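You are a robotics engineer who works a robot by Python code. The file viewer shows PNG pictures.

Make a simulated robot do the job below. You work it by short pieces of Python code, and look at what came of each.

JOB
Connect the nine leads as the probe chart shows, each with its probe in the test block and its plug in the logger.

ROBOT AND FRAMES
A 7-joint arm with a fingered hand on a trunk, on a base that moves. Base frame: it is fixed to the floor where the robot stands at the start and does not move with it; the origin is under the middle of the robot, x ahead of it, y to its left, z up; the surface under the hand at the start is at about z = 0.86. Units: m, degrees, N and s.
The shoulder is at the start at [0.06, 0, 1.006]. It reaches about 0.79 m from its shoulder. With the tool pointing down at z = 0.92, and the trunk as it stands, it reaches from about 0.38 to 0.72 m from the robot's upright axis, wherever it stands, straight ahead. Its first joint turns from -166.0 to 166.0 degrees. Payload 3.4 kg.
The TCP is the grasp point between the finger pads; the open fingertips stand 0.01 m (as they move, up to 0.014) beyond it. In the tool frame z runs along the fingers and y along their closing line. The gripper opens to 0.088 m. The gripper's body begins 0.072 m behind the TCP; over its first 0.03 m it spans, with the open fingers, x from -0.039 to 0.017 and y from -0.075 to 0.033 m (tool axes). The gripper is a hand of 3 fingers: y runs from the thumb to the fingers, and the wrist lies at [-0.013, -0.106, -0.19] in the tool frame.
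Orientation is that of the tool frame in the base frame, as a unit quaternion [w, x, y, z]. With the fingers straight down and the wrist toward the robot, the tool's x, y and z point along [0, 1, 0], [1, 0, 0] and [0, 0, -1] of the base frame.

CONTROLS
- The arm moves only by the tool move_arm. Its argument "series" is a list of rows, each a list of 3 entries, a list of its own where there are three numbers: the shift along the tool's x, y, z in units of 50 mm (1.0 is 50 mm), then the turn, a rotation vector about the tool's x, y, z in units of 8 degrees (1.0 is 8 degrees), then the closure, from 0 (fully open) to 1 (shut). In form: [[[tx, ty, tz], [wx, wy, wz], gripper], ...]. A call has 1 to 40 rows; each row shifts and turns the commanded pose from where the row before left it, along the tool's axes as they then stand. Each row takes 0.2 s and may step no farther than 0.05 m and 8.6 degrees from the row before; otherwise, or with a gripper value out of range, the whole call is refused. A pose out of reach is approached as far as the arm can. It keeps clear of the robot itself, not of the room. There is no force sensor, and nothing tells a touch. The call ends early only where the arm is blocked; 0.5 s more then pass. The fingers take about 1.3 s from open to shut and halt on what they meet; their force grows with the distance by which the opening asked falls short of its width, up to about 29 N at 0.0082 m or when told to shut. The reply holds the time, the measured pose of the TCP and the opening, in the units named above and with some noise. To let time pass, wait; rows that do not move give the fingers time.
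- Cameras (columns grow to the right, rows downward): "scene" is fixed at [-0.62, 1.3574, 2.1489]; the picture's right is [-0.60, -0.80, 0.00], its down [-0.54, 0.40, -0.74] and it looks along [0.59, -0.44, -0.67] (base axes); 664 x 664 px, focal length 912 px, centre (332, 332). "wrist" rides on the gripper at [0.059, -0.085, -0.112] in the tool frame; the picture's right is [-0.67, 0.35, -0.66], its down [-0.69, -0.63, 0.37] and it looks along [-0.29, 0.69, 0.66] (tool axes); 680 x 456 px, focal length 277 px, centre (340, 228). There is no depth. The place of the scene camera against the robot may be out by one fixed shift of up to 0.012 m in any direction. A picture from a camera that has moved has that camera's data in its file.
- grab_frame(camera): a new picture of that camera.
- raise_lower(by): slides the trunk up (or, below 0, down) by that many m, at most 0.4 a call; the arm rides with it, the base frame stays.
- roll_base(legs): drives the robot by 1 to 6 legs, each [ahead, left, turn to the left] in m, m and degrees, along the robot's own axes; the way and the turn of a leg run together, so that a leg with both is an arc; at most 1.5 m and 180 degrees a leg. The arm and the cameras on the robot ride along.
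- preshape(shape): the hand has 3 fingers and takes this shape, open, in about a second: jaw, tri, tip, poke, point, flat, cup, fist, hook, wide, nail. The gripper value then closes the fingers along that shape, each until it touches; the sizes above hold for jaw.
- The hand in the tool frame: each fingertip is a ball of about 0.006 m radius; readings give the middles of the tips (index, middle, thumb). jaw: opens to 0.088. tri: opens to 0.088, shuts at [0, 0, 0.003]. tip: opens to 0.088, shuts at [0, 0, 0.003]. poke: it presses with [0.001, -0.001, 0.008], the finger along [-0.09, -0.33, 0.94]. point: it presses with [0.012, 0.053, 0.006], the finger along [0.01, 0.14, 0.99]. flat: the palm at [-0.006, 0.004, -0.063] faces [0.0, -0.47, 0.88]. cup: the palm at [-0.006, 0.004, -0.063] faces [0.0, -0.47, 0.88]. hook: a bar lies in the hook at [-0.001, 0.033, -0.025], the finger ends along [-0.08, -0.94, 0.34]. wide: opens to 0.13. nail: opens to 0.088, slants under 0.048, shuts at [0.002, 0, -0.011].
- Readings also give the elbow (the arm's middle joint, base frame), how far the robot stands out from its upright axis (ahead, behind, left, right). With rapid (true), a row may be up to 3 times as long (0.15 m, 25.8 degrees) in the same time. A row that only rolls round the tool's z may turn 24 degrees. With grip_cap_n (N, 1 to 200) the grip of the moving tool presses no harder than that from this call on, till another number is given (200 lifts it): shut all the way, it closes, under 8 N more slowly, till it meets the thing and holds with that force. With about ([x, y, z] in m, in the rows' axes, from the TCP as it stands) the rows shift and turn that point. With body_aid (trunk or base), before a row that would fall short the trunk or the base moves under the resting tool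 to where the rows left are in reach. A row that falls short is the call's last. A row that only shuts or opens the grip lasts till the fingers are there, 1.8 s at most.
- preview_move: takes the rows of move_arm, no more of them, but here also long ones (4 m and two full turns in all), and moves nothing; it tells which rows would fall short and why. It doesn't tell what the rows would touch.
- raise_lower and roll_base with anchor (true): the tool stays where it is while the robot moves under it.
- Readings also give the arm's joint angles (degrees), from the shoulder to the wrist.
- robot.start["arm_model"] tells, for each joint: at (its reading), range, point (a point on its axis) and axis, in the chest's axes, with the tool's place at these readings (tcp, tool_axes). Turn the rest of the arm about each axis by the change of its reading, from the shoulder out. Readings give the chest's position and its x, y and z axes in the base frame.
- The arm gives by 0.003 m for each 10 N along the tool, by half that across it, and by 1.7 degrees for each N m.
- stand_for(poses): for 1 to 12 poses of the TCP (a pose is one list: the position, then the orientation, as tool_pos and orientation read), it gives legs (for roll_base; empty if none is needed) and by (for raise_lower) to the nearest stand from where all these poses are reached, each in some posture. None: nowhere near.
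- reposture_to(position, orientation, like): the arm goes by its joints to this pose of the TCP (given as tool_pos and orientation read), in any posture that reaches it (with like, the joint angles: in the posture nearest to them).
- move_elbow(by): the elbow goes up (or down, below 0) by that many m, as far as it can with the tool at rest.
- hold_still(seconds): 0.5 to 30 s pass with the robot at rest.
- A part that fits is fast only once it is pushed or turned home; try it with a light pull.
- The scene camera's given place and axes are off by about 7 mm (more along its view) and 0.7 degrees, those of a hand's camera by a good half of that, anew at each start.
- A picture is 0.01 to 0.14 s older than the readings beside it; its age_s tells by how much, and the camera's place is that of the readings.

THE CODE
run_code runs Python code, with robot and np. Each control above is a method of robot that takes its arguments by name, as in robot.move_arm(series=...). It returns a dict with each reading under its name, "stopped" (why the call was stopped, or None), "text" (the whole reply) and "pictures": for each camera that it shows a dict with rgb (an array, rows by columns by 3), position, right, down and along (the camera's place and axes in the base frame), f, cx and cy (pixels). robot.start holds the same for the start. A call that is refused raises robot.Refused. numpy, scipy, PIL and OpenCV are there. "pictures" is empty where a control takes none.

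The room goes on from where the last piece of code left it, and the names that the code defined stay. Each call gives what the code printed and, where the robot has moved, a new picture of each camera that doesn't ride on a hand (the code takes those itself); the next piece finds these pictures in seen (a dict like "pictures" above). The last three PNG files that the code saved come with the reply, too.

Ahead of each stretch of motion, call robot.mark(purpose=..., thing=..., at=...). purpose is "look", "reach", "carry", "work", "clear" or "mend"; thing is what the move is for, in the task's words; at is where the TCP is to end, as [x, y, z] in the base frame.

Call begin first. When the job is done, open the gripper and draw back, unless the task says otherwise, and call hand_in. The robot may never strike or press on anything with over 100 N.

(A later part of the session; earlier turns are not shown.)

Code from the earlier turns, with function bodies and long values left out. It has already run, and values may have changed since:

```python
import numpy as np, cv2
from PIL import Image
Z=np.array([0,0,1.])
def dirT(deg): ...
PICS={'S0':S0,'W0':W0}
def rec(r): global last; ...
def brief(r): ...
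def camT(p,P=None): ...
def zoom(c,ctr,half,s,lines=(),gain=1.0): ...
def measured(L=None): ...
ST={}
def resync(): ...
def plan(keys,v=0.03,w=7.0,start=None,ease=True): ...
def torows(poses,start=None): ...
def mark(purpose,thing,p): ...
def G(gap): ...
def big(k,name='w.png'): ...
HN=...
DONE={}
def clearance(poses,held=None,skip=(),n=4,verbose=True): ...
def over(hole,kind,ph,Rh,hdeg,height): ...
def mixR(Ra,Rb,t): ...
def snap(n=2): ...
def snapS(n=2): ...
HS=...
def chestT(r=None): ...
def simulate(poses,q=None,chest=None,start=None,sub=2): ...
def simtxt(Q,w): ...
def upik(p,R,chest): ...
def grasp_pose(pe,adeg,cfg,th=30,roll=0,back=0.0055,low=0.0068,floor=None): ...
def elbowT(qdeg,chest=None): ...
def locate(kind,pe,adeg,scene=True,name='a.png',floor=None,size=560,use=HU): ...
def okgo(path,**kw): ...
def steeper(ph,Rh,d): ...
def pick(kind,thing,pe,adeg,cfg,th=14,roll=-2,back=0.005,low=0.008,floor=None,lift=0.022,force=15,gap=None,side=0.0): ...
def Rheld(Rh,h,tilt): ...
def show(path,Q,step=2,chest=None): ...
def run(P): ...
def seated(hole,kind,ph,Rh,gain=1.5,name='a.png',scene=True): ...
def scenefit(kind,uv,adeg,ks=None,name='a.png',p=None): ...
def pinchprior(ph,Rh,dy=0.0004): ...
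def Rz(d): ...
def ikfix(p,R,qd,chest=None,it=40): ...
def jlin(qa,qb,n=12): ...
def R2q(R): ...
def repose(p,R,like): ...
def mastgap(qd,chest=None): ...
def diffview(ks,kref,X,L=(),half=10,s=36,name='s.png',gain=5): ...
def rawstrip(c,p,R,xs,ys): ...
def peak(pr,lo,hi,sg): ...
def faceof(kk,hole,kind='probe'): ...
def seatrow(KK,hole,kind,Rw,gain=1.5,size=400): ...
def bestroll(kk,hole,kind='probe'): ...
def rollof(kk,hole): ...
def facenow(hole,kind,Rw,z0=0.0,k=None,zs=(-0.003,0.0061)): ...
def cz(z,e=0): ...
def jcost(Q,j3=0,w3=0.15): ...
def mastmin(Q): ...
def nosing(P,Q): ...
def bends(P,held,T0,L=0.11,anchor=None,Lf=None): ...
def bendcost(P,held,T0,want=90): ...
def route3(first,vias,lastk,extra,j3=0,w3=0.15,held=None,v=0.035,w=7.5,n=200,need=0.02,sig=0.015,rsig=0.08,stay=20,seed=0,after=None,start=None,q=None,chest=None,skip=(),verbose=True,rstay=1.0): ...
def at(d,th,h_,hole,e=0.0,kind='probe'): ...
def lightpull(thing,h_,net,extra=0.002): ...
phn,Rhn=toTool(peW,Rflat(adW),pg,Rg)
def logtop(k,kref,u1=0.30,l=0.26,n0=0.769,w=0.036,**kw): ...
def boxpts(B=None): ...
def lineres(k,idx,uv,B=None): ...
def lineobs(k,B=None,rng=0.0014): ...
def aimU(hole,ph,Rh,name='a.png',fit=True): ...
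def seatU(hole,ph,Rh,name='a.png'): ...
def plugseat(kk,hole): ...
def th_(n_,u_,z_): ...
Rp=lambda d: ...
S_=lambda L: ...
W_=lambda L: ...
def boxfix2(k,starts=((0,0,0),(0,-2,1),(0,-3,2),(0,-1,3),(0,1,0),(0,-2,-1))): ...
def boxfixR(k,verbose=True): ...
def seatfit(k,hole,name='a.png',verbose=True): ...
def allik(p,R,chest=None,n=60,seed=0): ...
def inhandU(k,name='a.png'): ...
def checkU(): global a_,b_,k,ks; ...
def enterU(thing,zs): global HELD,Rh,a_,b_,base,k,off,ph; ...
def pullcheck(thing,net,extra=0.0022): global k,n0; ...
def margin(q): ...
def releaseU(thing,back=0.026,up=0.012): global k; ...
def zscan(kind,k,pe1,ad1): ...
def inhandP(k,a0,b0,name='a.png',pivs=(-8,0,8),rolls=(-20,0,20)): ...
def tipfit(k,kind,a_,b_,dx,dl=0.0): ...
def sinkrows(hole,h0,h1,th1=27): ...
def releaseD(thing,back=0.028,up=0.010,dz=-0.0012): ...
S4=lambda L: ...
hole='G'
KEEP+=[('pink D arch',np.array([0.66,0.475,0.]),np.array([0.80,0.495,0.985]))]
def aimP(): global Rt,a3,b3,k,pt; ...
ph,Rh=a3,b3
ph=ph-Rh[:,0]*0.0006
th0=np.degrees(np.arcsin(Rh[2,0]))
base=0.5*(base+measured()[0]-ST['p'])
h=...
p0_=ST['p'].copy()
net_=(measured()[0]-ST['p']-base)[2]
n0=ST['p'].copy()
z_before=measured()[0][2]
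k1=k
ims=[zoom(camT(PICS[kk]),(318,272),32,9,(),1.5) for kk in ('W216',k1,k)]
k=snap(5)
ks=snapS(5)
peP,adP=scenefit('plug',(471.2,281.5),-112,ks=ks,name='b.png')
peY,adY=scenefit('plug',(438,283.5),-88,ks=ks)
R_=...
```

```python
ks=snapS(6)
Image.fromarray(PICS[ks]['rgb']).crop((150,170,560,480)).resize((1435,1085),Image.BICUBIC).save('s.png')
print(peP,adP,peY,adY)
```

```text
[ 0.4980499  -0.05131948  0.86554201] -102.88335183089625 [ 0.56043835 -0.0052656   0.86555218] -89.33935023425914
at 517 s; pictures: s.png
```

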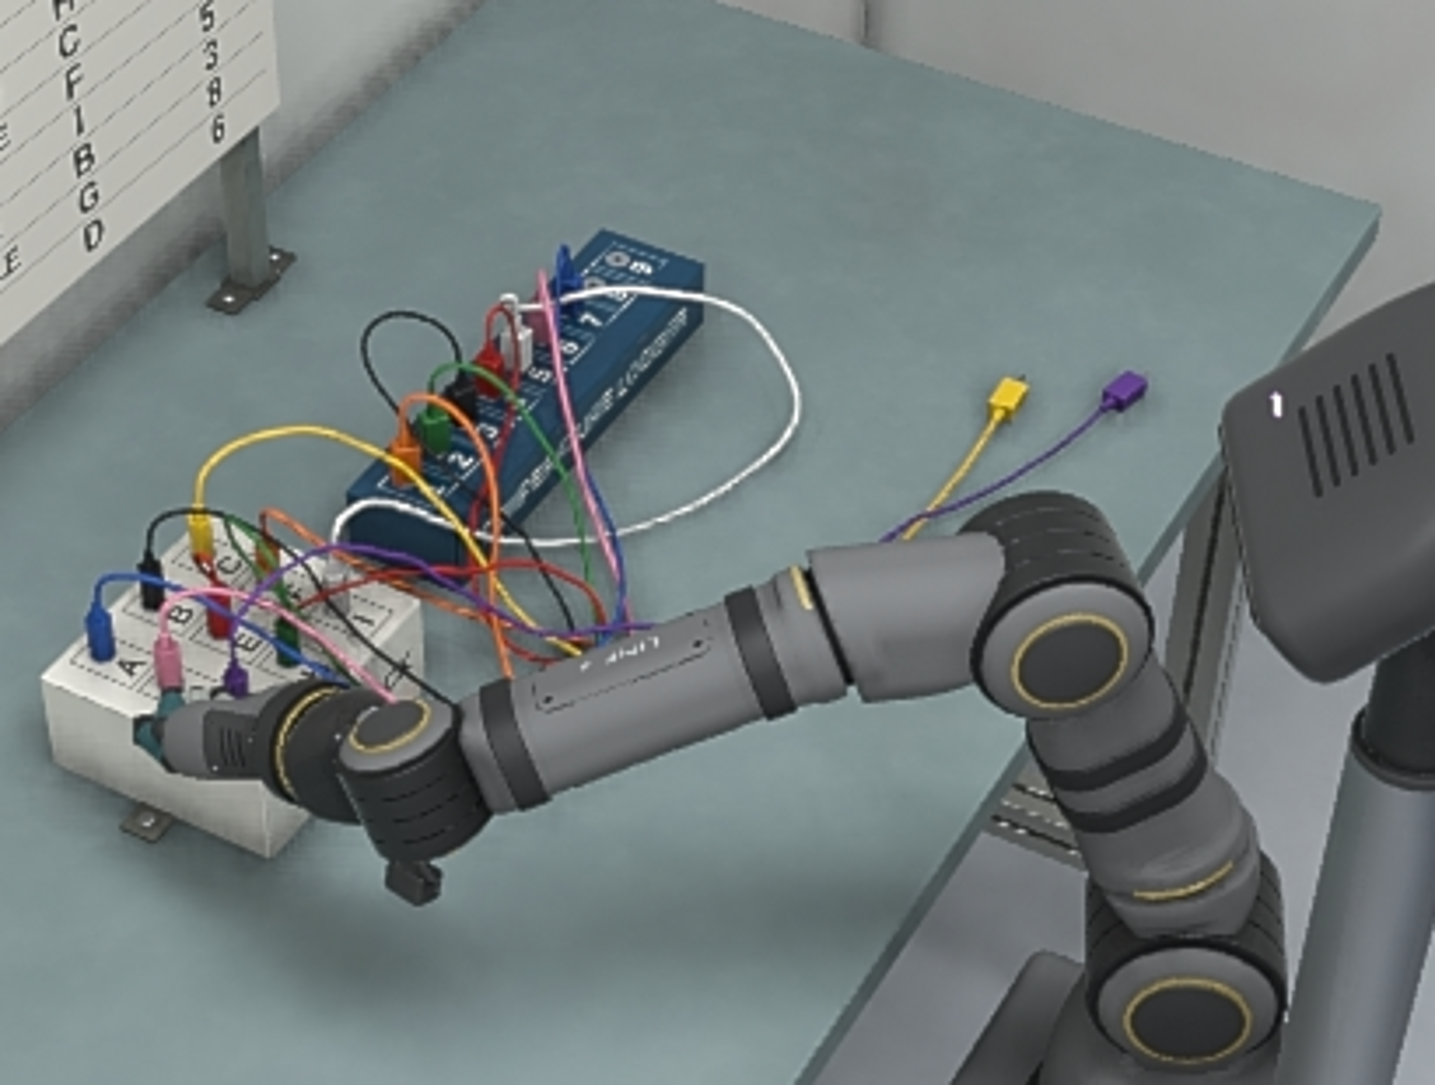

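```python
cp0,cR0=chestT(); print(cp0,cR0.round(3))
pgP,RgP=grasp_pose(peP,adP,'U',th=28,roll=1,back=0.004,low=0.008)
pgY,RgY=grasp_pose(peY,adY,'U',th=28,roll=1,back=0.004,low=0.008)
print(pgP,pgY, [round(np.degrees(np.arctan2(R[1,2],R[0,2]))) for R in (RgP,RgY)])
p8,R8=over('8','plug',phn,Rhn,90,-0.012); p9,R9=over('9','plug',phn,Rhn,90,-0.012)
p8h=over('8','plug',phn,Rhn,90,0.016)[0]+[0,-0.03,0]; p9h=over('9','plug',phn,Rhn,90,0.016)[0]+[0,-0.03,0]
poses={'P':(pgP,RgP),'P+':(pgP+[0,0,0.032],RgP),'Y':(pgY,RgY),'Y+':(pgY+[0,0,0.032],RgY),'8':(p8,R8),'8h':(p8h,R8),'9':(p9,R9),'9h':(p9h,R9)}
for n_,u_,z_ in [(0.16,0.07,0.878),(0.17,0.07,0.878),(0.18,0.09,0.878),(0.19,0.12,0.878),(0.2,0.14,0.878),(0.221,0.17,0.878),(0.221,0.19,0.878),(0.17,0.1,0.878),(0.17,0.1,0.83),(0.17,0.1,0.93)]:
    ch=(np.array([n_,u_,z_]),cR0); s=''
    for nm,(p,R) in poses.items():
        q,e=upik(p,R,ch); s+=f' {nm}:{q[3]:.0f}'+('!' if e else '')+(f'({mastgap(q):.2f})' if nm in 'PY' else '')
    print(n_,u_,z_,s)
ch=(np.array([0.17,0.09,0.878]),cR0)
for nm,(p,R) in poses.items():
    q,e=upik(p,R,ch); print(nm,q.round(0),e,elbowT(q,ch).round(2))
```

```text
[0.22213994 0.37777615 0.8782    ] [[ 1.     0.    -0.   ]
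 [-0.     1.     0.001]
 [ 0.    -0.001  1.   ]]
[ 0.49823804 -0.05346251  0.85831984] [ 0.56112315 -0.00730498  0.85831984] [-101, -87]
0.16 0.07 0.878  P:145(0.20) P+:140 Y:137(0.22) Y+:133 8:55 8h:44 9:49 9h:33
0.17 0.07 0.878  P:146(0.20) P+:141 Y:139(0.22) Y+:135 8:60 8h:51 9:54 9h:42
0.18 0.09 0.878  P:147(0.18) P+:142 Y:141(0.21) Y+:136 8:62 8h:52 9:55 9h:42
0.19 0.12 0.878  P:147(0.16) P+:142 Y:142(0.19) Y+:137 8:60 8h:49 9:53 9h:37
0.2 0.14 0.878  P:147(0.15) P+:142 Y:142(0.18) Y+:138 8:61 8h:48 9:52 9h:35
0.221 0.17 0.878  P:147(0.13) P+:142 Y:143(0.17) Y+:139 8:62 8h:50 9:53 9h:35
0.221 0.19 0.878  P:144(0.14) P+:140 Y:141(0.17) Y+:137 8:57 8h:42 9:46 9h:14
0.17 0.1 0.878  P:145(0.18) P+:140 Y:139(0.21) Y+:134 8:55 8h:43 9:47 9h:28
0.17 0.1 0.83  P:138(0.18) P+:132 Y:132(0.21) Y+:126 8:47 8h:26 9:37 9h:20!
0.17 0.1 0.93  P:152(0.19) P+:148 Y:144(0.22) Y+:141 8:60 8h:51 9:53 9h:41
P [ 13. -34.   0. 146. -42.  34.  18.] 0 [0.12 0.12 1.11]
P+ [ 13. -36.   0. 141. -36.  39.  11.] 0 [0.11 0.12 1.11]
Y [  5. -24.   0. 139. -41.  28.  15.] 0 [0.16 0.1  1.13]
Y+ [  5. -26.   0. 134. -34.  33.   7.] 0 [0.15 0.1  1.13]
8 [ 21.  46.   0.  57.  71.  67. -23.] 0 [0.43 0.02 1.04]
8h [ 24.  49.   0.  46.  68.  73. -16.] 0 [0.43 0.   1.02]
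9 [ 24.  50.   0.  50.  70.  71. -21.] 0 [ 0.43 -0.    1.02]
9h [ 27.  56.   0.  34.  67.  77. -12.] 0 [ 0.44 -0.02  0.99]
at 517 s; pictures: none, as the robot has not moved
```

```python
k=snap(4); big(k)
print([(nm,s.round(3)) for nm,s in zip(HN,HS)])
```

```text
[('itip', array([ 0.002,  0.009, -0.01 ,  0.006])), ('idip', array([ 0.   ,  0.022, -0.016,  0.008])), ('ipip', array([ 0.003,  0.033, -0.029,  0.008])), ('iprox', array([ 0.005,  0.031, -0.041,  0.008])), ('imcp', array([ 0.006,  0.028, -0.054,  0.01 ])), ('mpip', array([-0.009,  0.018, -0.029,  0.008])), ('mprox', array([-0.01 ,  0.024, -0.04 ,  0.008])), ('mmcp', array([-0.012,  0.026, -0.054,  0.011])), ('mdip', array([-0.005,  0.   , -0.03 ,  0.008])), ('ttip', array([ 0.002, -0.014, -0.012,  0.007])), ('tip_', array([ 0.004, -0.033, -0.018,  0.009])), ('tmcp', array([ 0.   , -0.035, -0.038,  0.01 ])), ('tbase', array([-0.002, -0.027, -0.06 ,  0.016])), ('palm', array([-0.006,  0.005, -0.075,  0.02 ])), ('heel', array([-0.01 , -0.025, -0.095,  0.025])), ('flange', array([-0.013, -0.055, -0.122,  0.037])), ('flange2', array([-0.013, -0.08 , -0.155,  0.038])), ('wrist', array([-0.013, -0.106, -0.19 ,  0.052])), ('camera', array([ 0.063, -0.093, -0.12 ,  0.021]))]
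at 517 s; pictures: w.png
```

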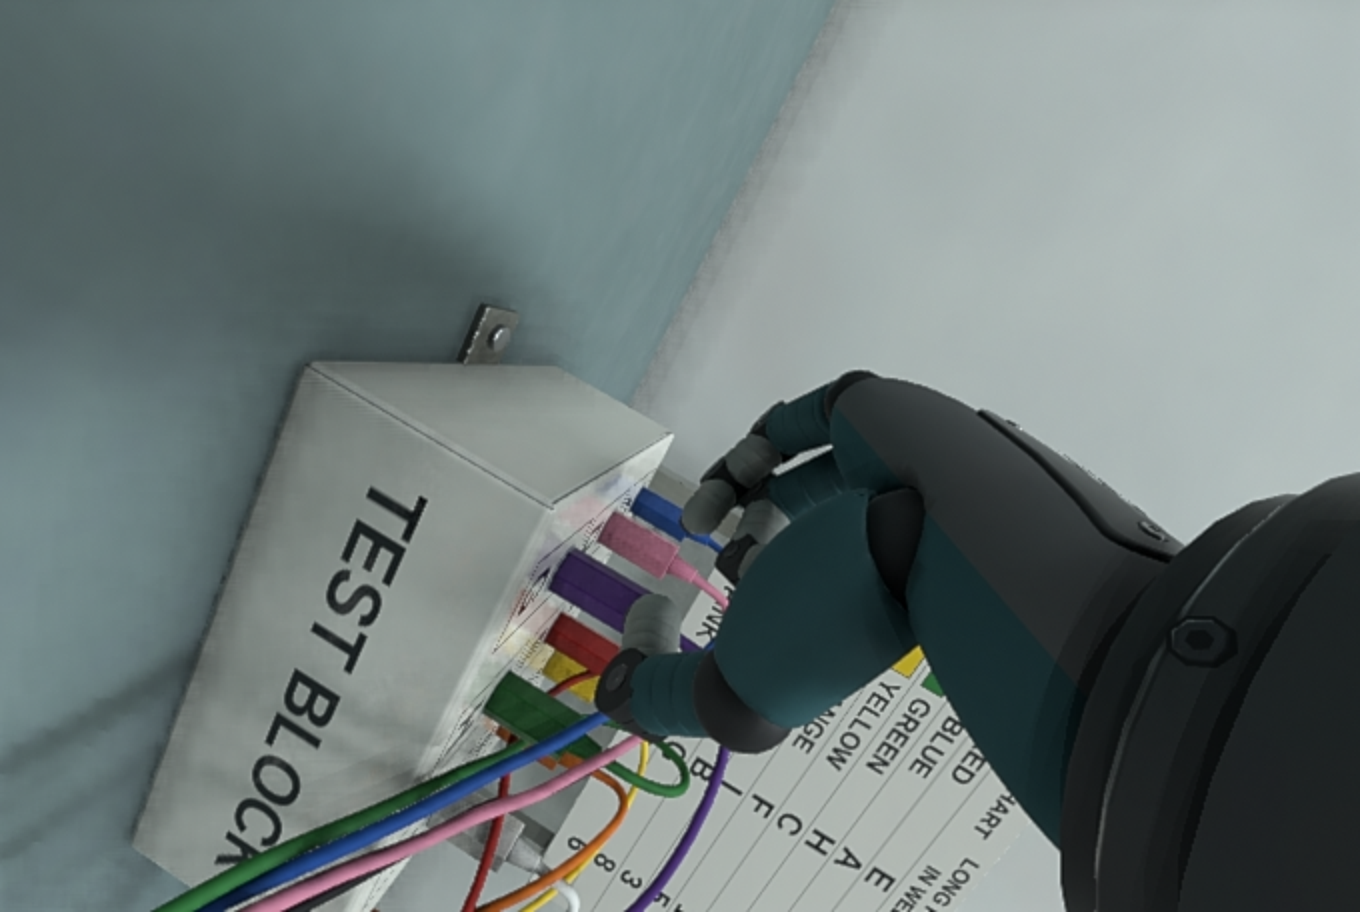

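```python
KEEP+= [('purple arch',np.array([0.70,0.40,0.0]),np.array([0.775,0.505,1.02])),('purple low',np.array([0.62,0.27,0.0]),np.array([0.70,0.50,0.96]))]
NB=np.array([0.152,0.058]); DN,DU=NB-cp0[:2]; print(DN,DU)
ptrav=pgP-[DN,DU,0]+[0,0,0.095]
chN=(np.r_[NB,0.878],cR0)
qe,e=upik(ptrav,RgP,chestT()); print(ptrav,qe.round(0),e)
R0_=ST['R'].copy(); p0_=ST['p'].copy()
first=[(p0_-dirT(-58)*0.03+[0,0,0.012],R0_,G(0.026))]
vs=[(np.array([0.69,0.575,1.01]),mixR(R0_,RgP,0.2)),(np.array([0.60,0.45,1.01]),mixR(R0_,RgP,0.6))]
Pth,Q,c=route3(first,vs,[(ptrav,RgP,G(0.026))],nosing,n=250,need=0.025,v=0.035)
show(Pth,Q); clearance(Pth,n=6)
Pd=plan([(pgP+[0,0,0.032],RgP,None),(pgP,RgP,None)],start=(ptrav+[DN,DU,0],RgP,G(0.026)))
Q2,m2=simulate(Pd,q=Q[-1],chest=chN,start=(ptrav+[DN,DU,0],RgP,G(0.026))); print(simtxt(Q2,m2),mastmin(Q2))
```

```text
-0.070139935423875 -0.31977614944551047
[0.56837798 0.26631364 0.95331984] [  3. -33.   0. 128. -36.  54.  14.] 0
route 14 rows cost 18.5 extra 0.0 short 0.0 nudges [[11.0, -33.0, -12.0], [10.0, -6.0, 10.0]] [ 6. 10.]
end [ -9. -34.  -8. 128. -43.  57.  19.] j1 -27..-9 j4 92..128 j5 -78..-37 j6 57..67 j7 16..20 step 9 miss 0 elbow [0.17 0.35 1.11] mast 0.234
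[0.746 0.565 0.977] h -59 dip 28 [-27.  13.  19.  92. -74.  61.  18.] [0.36 0.43 1.13]
[0.693 0.536 1.   ] h -68 dip 39 [-24.   3.  19.  94. -58.  66.  16.] [0.32 0.41 1.14]
[0.642 0.491 1.015] h -73 dip 50 [-22. -12.  16. 102. -46.  66.  18.] [0.26 0.38 1.14]
[0.606 0.433 1.02 ] h -79 dip 57 [-20. -23.   9. 109. -39.  67.  17.] [0.21 0.36 1.13]
[0.583 0.369 1.005] h -89 dip 60 [-17. -30.   3. 116. -37.  67.  17.] [0.19 0.35 1.12]
[0.571 0.307 0.977] h -97 dip 62 [-12. -34.  -4. 124. -40.  62.  18.] [0.17 0.35 1.11]
[0.568 0.266 0.953] h -101 dip 62 [ -9. -34.  -8. 128. -43.  57.  19.] [0.17 0.35 1.11]
clear: purple low 16mm ipip@13, in G 17mm ttip@0, blue A arch 22mm tip_@0, tail G 23mm ttip@0, purple arch 24mm idip@5, block 24mm itip@0
end [ -4. -30.  -6. 143. -52.  42.  34.] j1 -8..-4 j4 130..143 j5 -52..-44 j6 42..56 j7 21..34 step 5 miss 0 0.224
at 517 s; pictures: none, as the robot has not moved
```

```python
ptrav=pgP-[DN,DU,0]+[0,0,0.108]
Pth,Q,c=route3(first,vs,[(ptrav,RgP,G(0.026))],nosing,n=250,need=0.025,v=0.035)
clearance(Pth,n=6)
mark('reach','purple plug',pgP+[0,0,0.032])
ok=okgo(Pth)
k=snap(3); big(k); ks=snapS(4)
Image.fromarray(PICS[ks]['rgb']).crop((150,170,560,480)).resize((1435,1085),Image.BICUBIC).save('s.png')
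print(last['joint angles'],chestT()[0])
```

```text
route 14 rows cost 17.8 extra 0.0 short 0.0 nudges [[6.0, -22.0, -18.0], [10.0, -7.0, -1.0]] [5. 7.]
end [-11. -34.  -9. 125. -43.  60.  18.] j1 -27..-11 j4 92..125 j5 -78..-40 j6 57..68 j7 18..20 step 8 miss 0 elbow [0.17 0.35 1.11] mast 0.238
clear: in G 17mm ttip@0, blue A arch 22mm tip_@0, tail G 23mm ttip@0, block 24mm itip@0, pink D arch 26mm itip@5, purple low 27mm ipip@13
rows 14 err mm [ 2.1  1.7 -1.2] deg [ 0.26 -0.07 -0.06] t 520.6 stopped None tcpT [0.5707 0.2668 0.9659] gap 0.0267 q [-11.1, -33.4, -9.4, 125.0, -43.0, 59.5, 18.4] baseT [0.221 0.377] -0.2 chest z 0.8776
[-11.1, -33.4, -9.4, 125.0, -43.0, 59.5, 18.4] [0.2216616  0.37744269 0.8776    ]
at 521 s; pictures: scene, w.png, s.png
```

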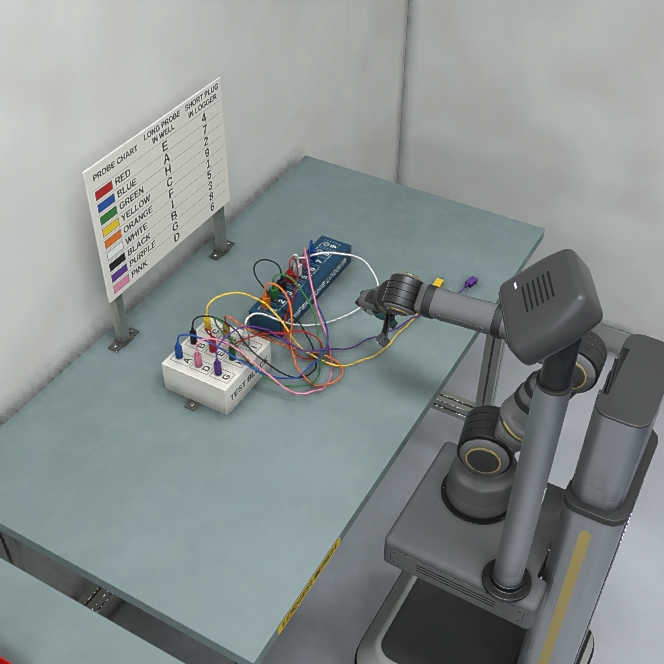

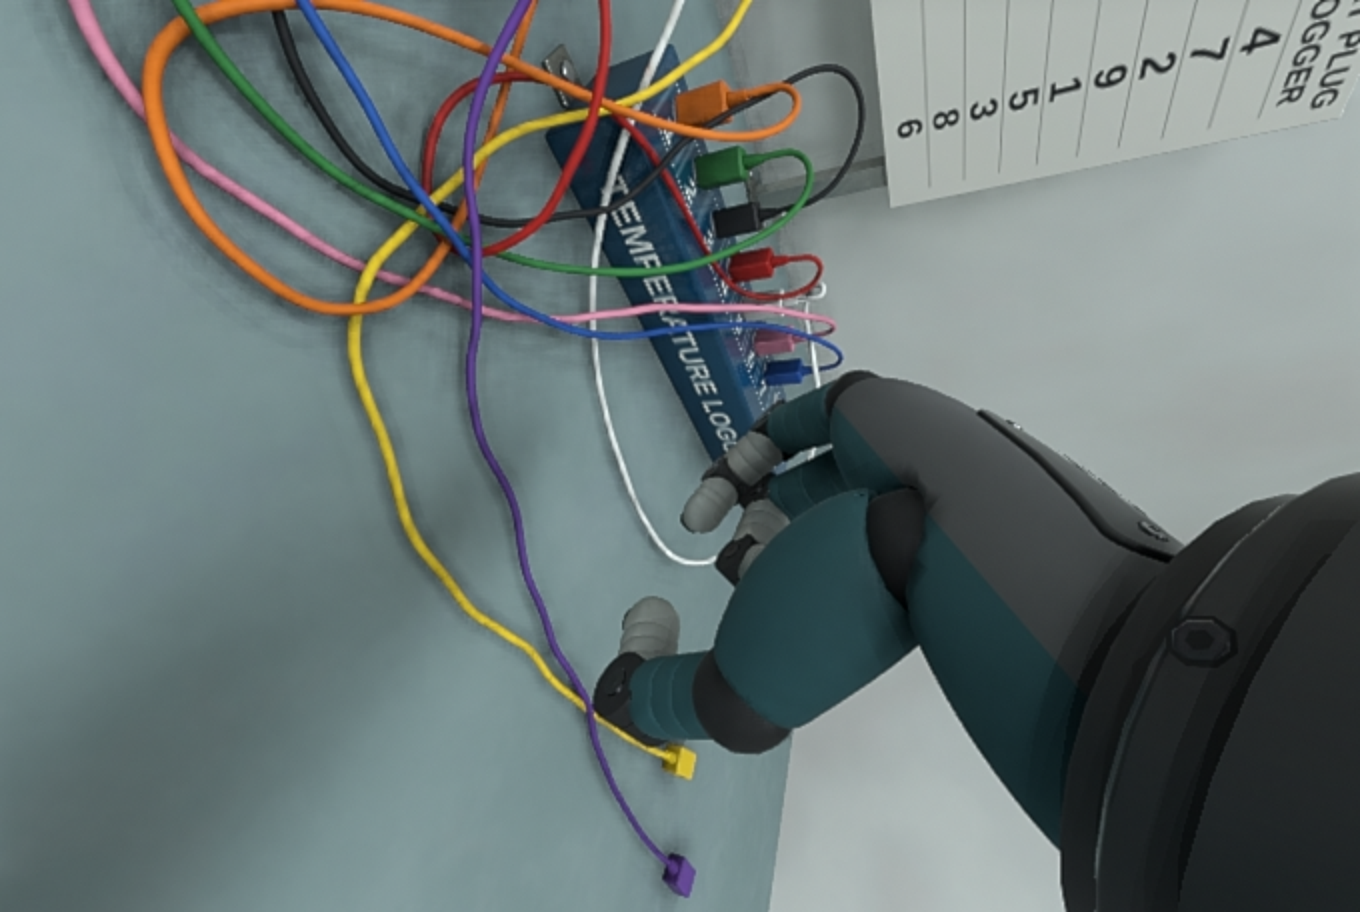

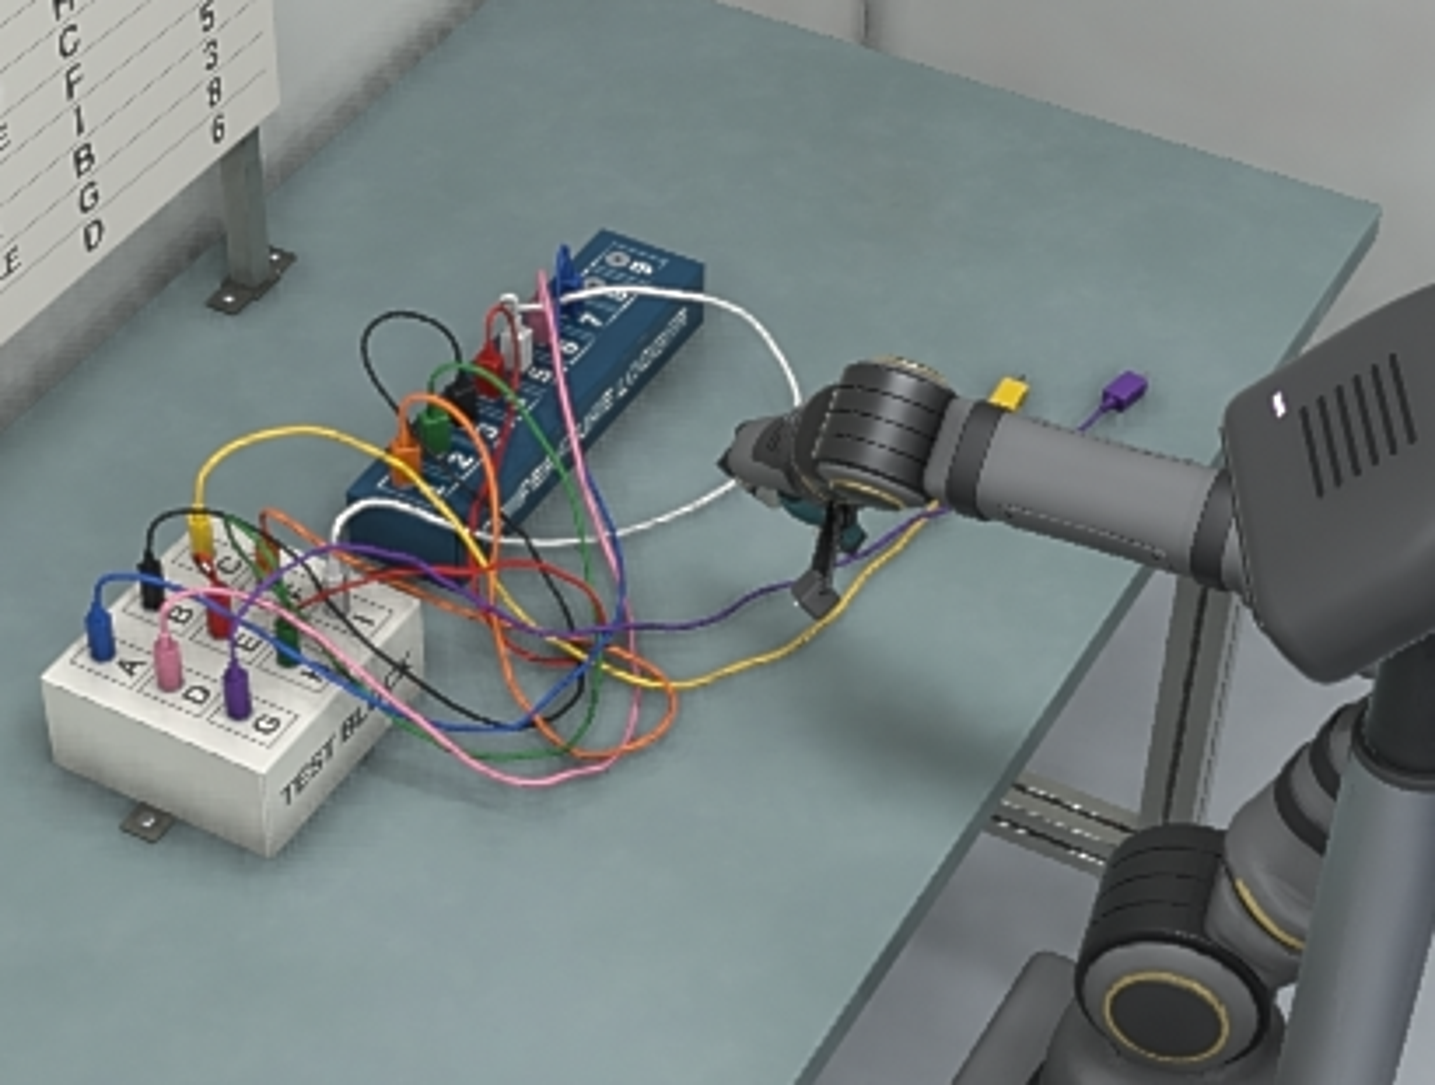

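```python
DN,DU=NB-chestT()[0][:2]; print(DN,DU)
mark('reach','purple plug',pgP+[0,0,0.032])
r=rec(robot.roll_base(legs=[[float(DN),float(DU),0]])); resync(); brief(r)
Pd=plan([(pgP+[0,0,0.032],RgP,G(0.026))],v=0.03)
Q2,m2=simulate(Pd+plan([(pgP,RgP,None)],start=Pd[-1])); print(simtxt(Q2,m2),mastmin(Q2)); clearance(Pd)
if not r['stopped'] and Q2[:,3].max()<146:
    okgo(Pd)
    k,pe1,ad1=locate('plug',peP,adP); big(k)
```

```text
-0.06966159863312121 -0.31944269193005853
t 522.8 stopped None tcpT [ 0.5005 -0.0472  0.9656] gap 0.0267 q [-11.1, -33.4, -9.3, 125.1, -43.1, 59.5, 18.5] baseT [0.154 0.063] 0.0 chest z 0.8764
end [ -6. -31.  -8. 143. -53.  42.  34.] j1 -11..-6 j4 127..143 j5 -53..-44 j6 42..58 j7 20..34 step 5 miss 0 0.229
clear: table 32mm itip@3, white arch 166mm imcp@1, blue arch 182mm imcp@0, low tangle 188mm camera@3
rows 4 err mm [-0.9 -1.7 -0.2] deg [ 0.11 -0.08 -0.12] t 524.1 stopped None tcpT [ 0.4975 -0.0558  0.8913] gap 0.0267 q [-7.0, -33.0, -9.3, 138.5, -48.9, 47.2, 27.1] baseT [0.154 0.063] 0.0 chest z 0.8764
W222 rings 0 pic-cmd [-0.6 -0.4 -1.4] end [ 0.4985 -0.0496  0.8656] -102.8 moved [0.4 1.8] 0.1 score 101
at 524 s; pictures: scene, a.png, w.png
```

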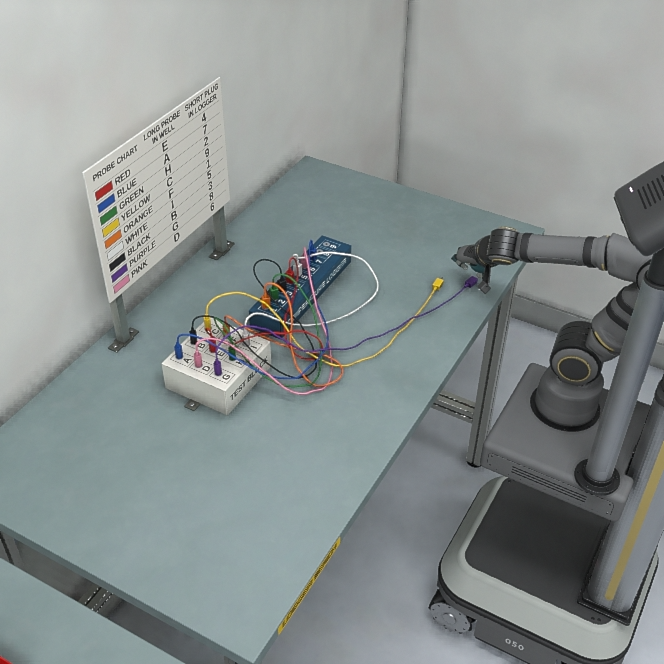

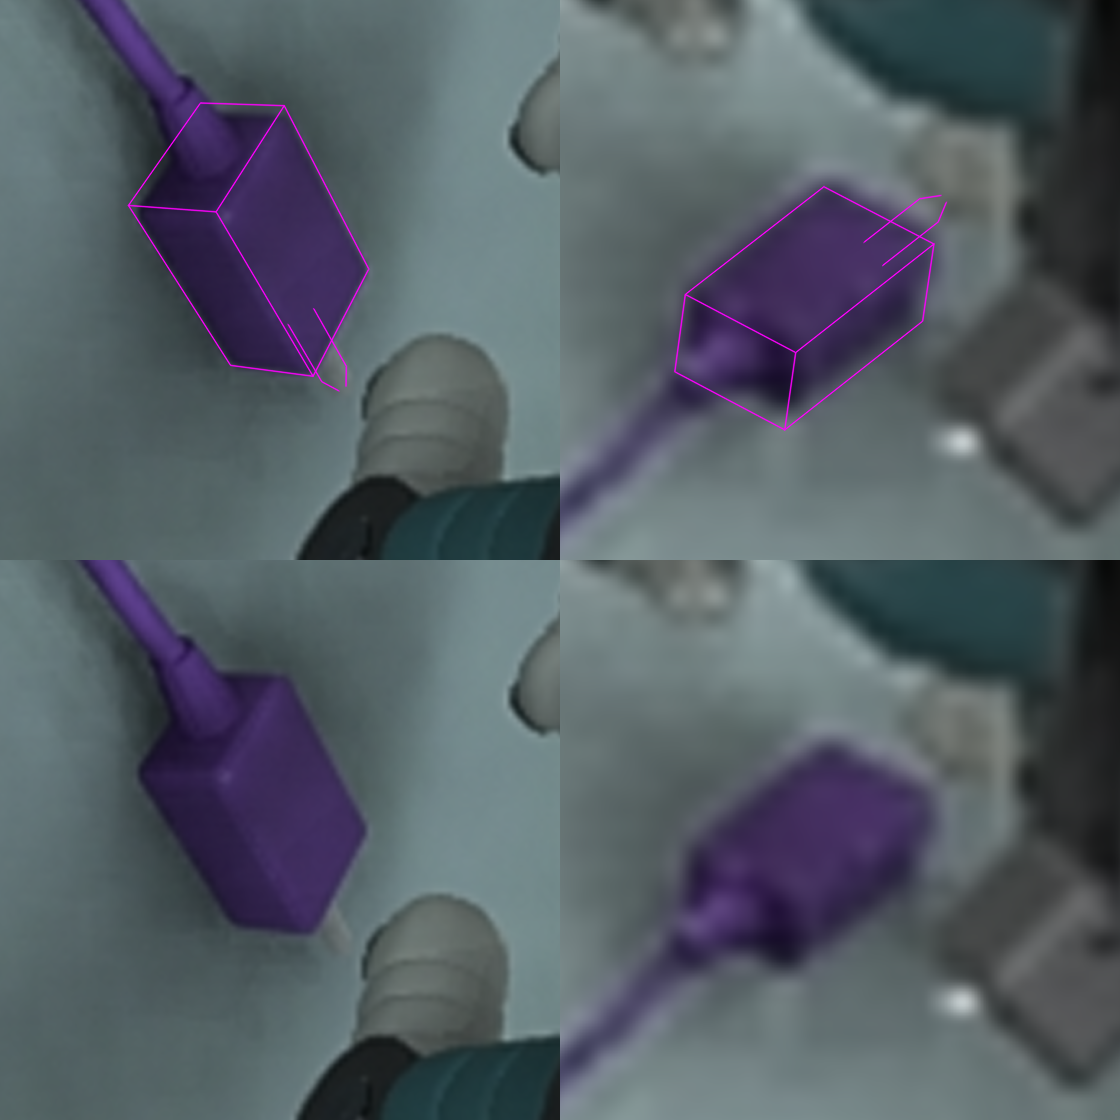

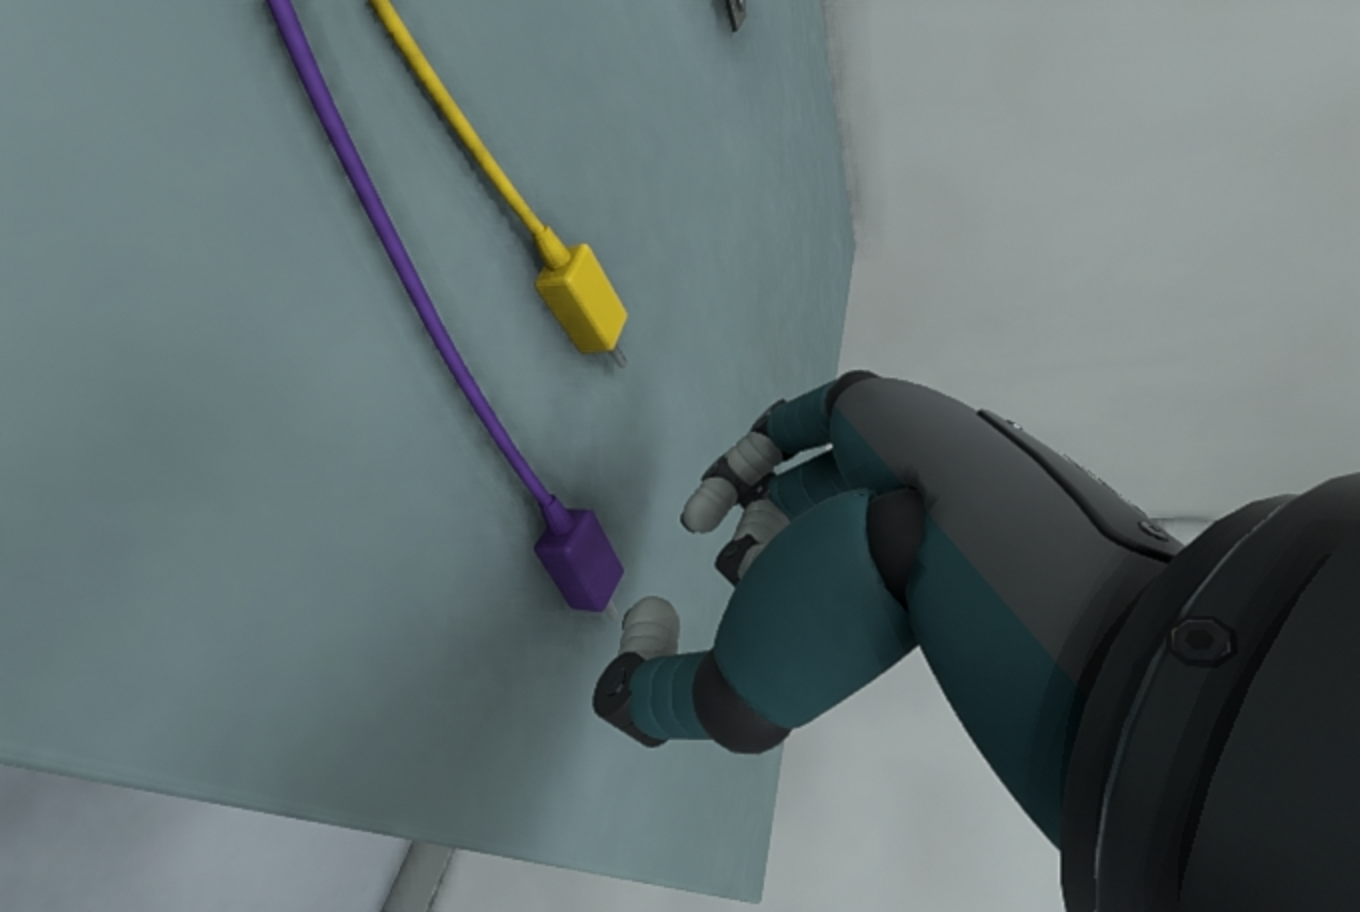

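```python
name='purple plug'
pg_,Rg_=grasp_pose(pe1,ad1,'U',th=28,roll=1,back=0.004,low=0.008)
print(robot.preview_move(series=torows([(pg_,Rg_,G(0.023))]))['text'])
res=pick('plug',name,pe1,ad1,'U',th=28,roll=1,back=0.004,low=0.008,force=20,gap=0.023,side=0.0005)
k=snap(5); big(k)
if res: ph,Rh=inhandU(k)
print(phn,Rhn[:,0])
```

```text
every row is in reach
fingertips at the last pose, as now bent (base frame): [[0.494, 0.167, 0.868], [0.47, 0.167, 0.897], [0.456, 0.16, 0.868]]
rows 5 err mm [-0.1  0.2  0.1] deg [ 0.19 -0.11 -0.05] t 526.6 stopped None tcpT [ 0.4995 -0.0514  0.8591] gap 0.0145 q [-4.9, -30.2, -7.7, 142.9, -52.7, 41.8, 33.6] baseT [0.154 0.063] 0.0 chest z 0.8764
shut: [[0.0022, 0.0119, -0.0106], [-0.0071, -0.0026, -0.0449], [0.002, -0.0139, -0.0122]]
rows 4 err mm [ 0.6  0.8 -0.3] deg [ 0.19 -0.02 -0.12] t 528.1 stopped None tcpT [ 0.4998 -0.0511  0.8809] gap 0.0133 q [-6.2, -31.7, -8.3, 139.6, -49.7, 45.5, 29.3] baseT [0.154 0.063] 0.0 chest z 0.8764
lifted: [[0.0022, 0.0119, -0.0106], [-0.0065, -0.002, -0.0493], [0.002, -0.0139, -0.0122]]
[-3.1 -1.4 -7.3] [-0.839  0.038  0.542] [ 0.025  0.999 -0.032] tip [-26.5  -0.3   7.8] 67
[-2.7 -2.  -8.1] [-0.843  0.036  0.536] [ 0.038  0.999 -0.008] tip [-26.3  -1.    6.9] 65
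[-3.2 -1.8 -7.6] [-0.853  0.001  0.521] [-0.009  1.    -0.017] tip [-27.1  -1.8   6.9] 64
[-3.1 -1.3 -7.5] [-0.851  0.034  0.524] [ 0.019  0.999 -0.035] tip [-26.9  -0.4   7.2] 62
[-0.0015912  -0.00053497 -0.00735312] [-0.88294759  0.          0.46947156]
at 528 s; pictures: scene, w.png, a.png
```

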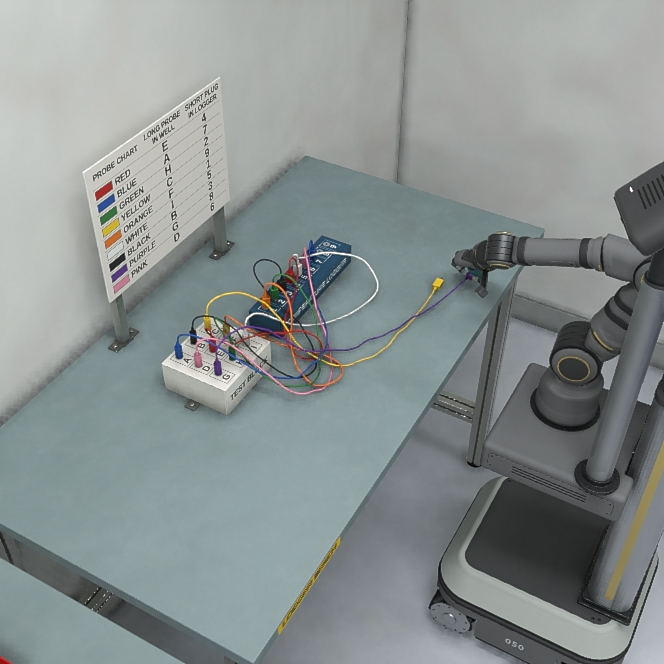

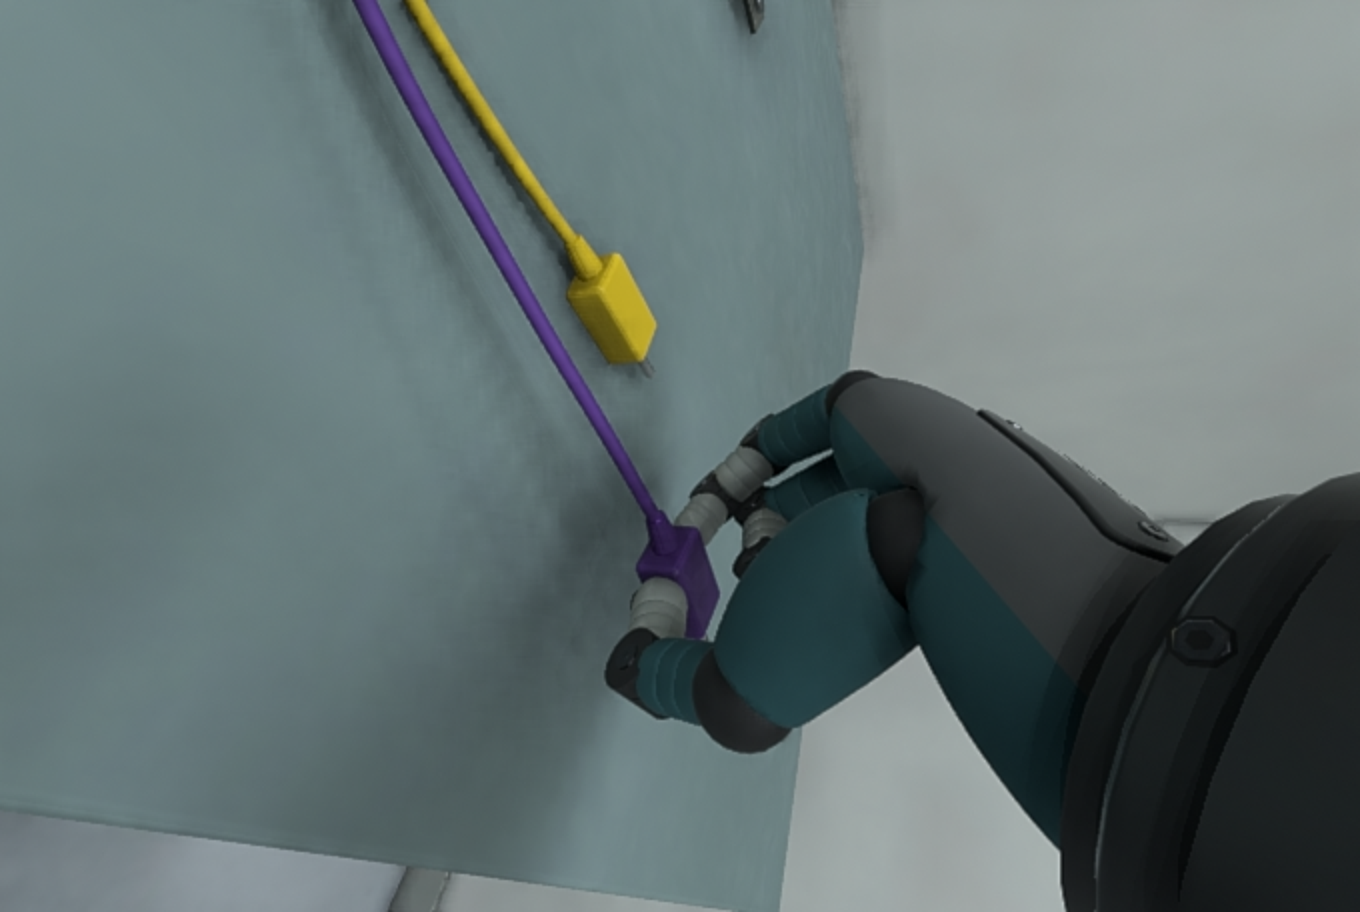

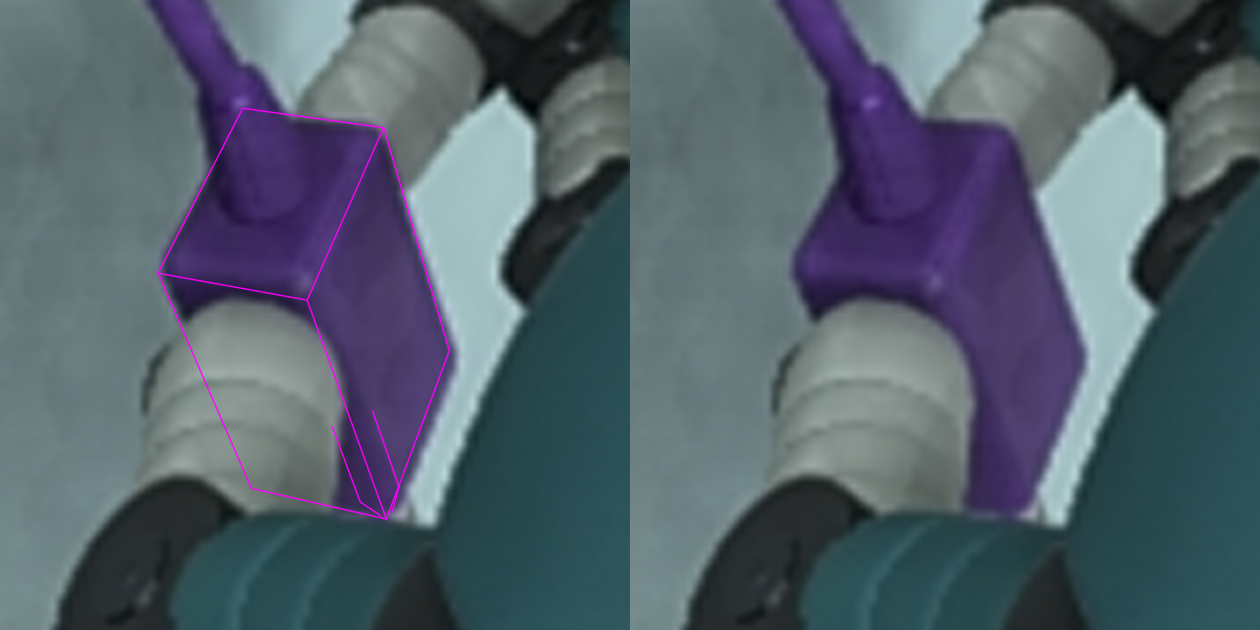

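```python
ph,Rh=pinchprior(ph,Rh); HELD=('plug',ph,Rh); h=90; hole='8'
print((ph*1e3).round(1),Rh.round(3))
p4,R4=over(hole,'plug',ph,Rh,h,0.016); p4=p4+[0,-0.014,0]
keys=[(np.array([0.60,-0.07,0.918]),Rheld(Rh,86,78),1.0),(np.array([0.72,-0.045,0.972]),Rheld(Rh,h,44),1.0),(p4+[-0.014,-0.028,0.018],Rheld(Rh,h,11),1.0),(p4,R4,1.0)]
Pc=plan(keys,v=0.024,w=6)
Q,m=simulate(Pc); print(len(Pc),simtxt(Q,m),mastmin(Q)); show(Pc,Q); clearance(Pc,HELD,n=7)
print(robot.preview_move(series=torows(Pc))['text'])
```

```text
[-3.1 -0.8 -7.3] [[-0.842  0.008 -0.54 ]
 [-0.027  0.998  0.056]
 [ 0.54   0.062 -0.84 ]]
20 end [ 10.  50. -19.  43.  79.  73. -16.] j1 -22..11 j4 38..138 j5 -49..79 j6 39..77 j7 -35..27 step 15 miss 0 0.231
[ 0.53  -0.061  0.891] h -99 dip 63 [ -9. -26. -14. 133. -47.  42.  21.] [0.13 0.04 1.13]
[ 0.573 -0.068  0.907] h -96 dip 66 [-14. -18. -23. 122. -36.  40.   7.] [0.17 0.04 1.13]
[ 0.615 -0.069  0.925] h -93 dip 72 [-20.  -9. -32. 109. -19.  40.  -8.] [0.21 0.04 1.14]
[ 0.655 -0.064  0.947] h -93 dip 82 [-21.   3. -40.  94.   9.  47. -26.] [0.26 0.06 1.14]
[ 0.69  -0.055  0.965] h 91 dip 87 [-12.  15. -40.  79.  32.  59. -34.] [0.31 0.06 1.12]
[ 0.725 -0.043  0.972] h 90 dip 75 [ -1.  26. -37.  65.  48.  70. -33.] [0.35 0.05 1.1 ]
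[ 0.761 -0.018  0.972] h 90 dip 64 [  5.  36. -32.  52.  59.  75. -27.] [0.39 0.03 1.07]
[0.793 0.015 0.971] h 90 dip 52 [  9.  44. -27.  42.  67.  77. -19.] [0.41 0.01 1.04]
[0.815 0.046 0.968] h 90 dip 40 [ 11.  50. -22.  38.  74.  75. -14.] [0.43 0.01 1.02]
[0.824 0.066 0.952] h 90 dip 33 [ 10.  50. -19.  43.  79.  73. -16.] [0.43 0.01 1.02]
clear: logger 16mm pin@19, table 21mm body@0, in 7 30mm body@19, blue arch 34mm body@19, tail 7 35mm body@19, white arch 54mm tip_@19, in 6 62mm body@19
every row is in reach
fingertips at the last pose, as now bent (base frame): [[0.739, 0.395, 0.96], [0.741, 0.355, 0.973], [0.715, 0.383, 0.96]]
at 528 s; pictures: scene
```

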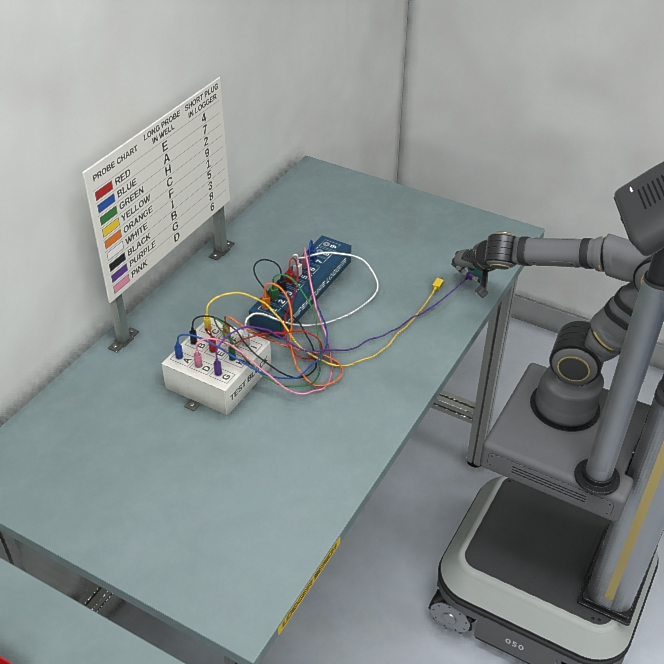

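```python
keys[0]=(np.array([0.585,-0.066,0.928]),Rheld(Rh,85,79),1.0); keys[1]=(np.array([0.72,-0.045,0.978]),Rheld(Rh,h,44),1.0)
Pc=plan(keys,v=0.024,w=6)
Q,m=simulate(Pc); print(len(Pc),simtxt(Q,m),mastmin(Q))
mark('carry',name,over(hole,'plug',ph,Rh,h,0.0025)[0])
ok=okgo(Pc)
checkU()
```

```text
20 end [ 10.  50. -19.  43.  80.  73. -16.] j1 -22..11 j4 38..138 j5 -49..80 j6 43..77 j7 -34..27 step 15 miss 0 0.232
rows 20 err mm [-0.4 -0.7  0.9] deg [-0.17  0.03 -0.06] t 533.4 stopped None tcpT [0.8234 0.0648 0.9533] gap 0.0125 q [10.6, 50.8, -19.4, 41.9, 79.5, 73.1, -15.7] baseT [0.154 0.063] 0.0 chest z 0.8754
W224 lines 300 dT [ 0.98  0.04 -0.01]
  in hand [-3.7 -0.7 -7.4] [-0.881 -0.016  0.473] tip [-28.3  -1.2   5.8] 95
  in hand [-3.8 -0.7 -7.4] [-0.881 -0.021  0.473] tip [-28.4  -1.3   5.9] 95
pic-cmd [1.1 0.2 0.6] [[0.0021, 0.0106, -0.0114], [-0.0065, -0.002, -0.0493], [0.0022, -0.0138, -0.0123]]
at 533 s; pictures: scene, w.png, a.png, s.png
```

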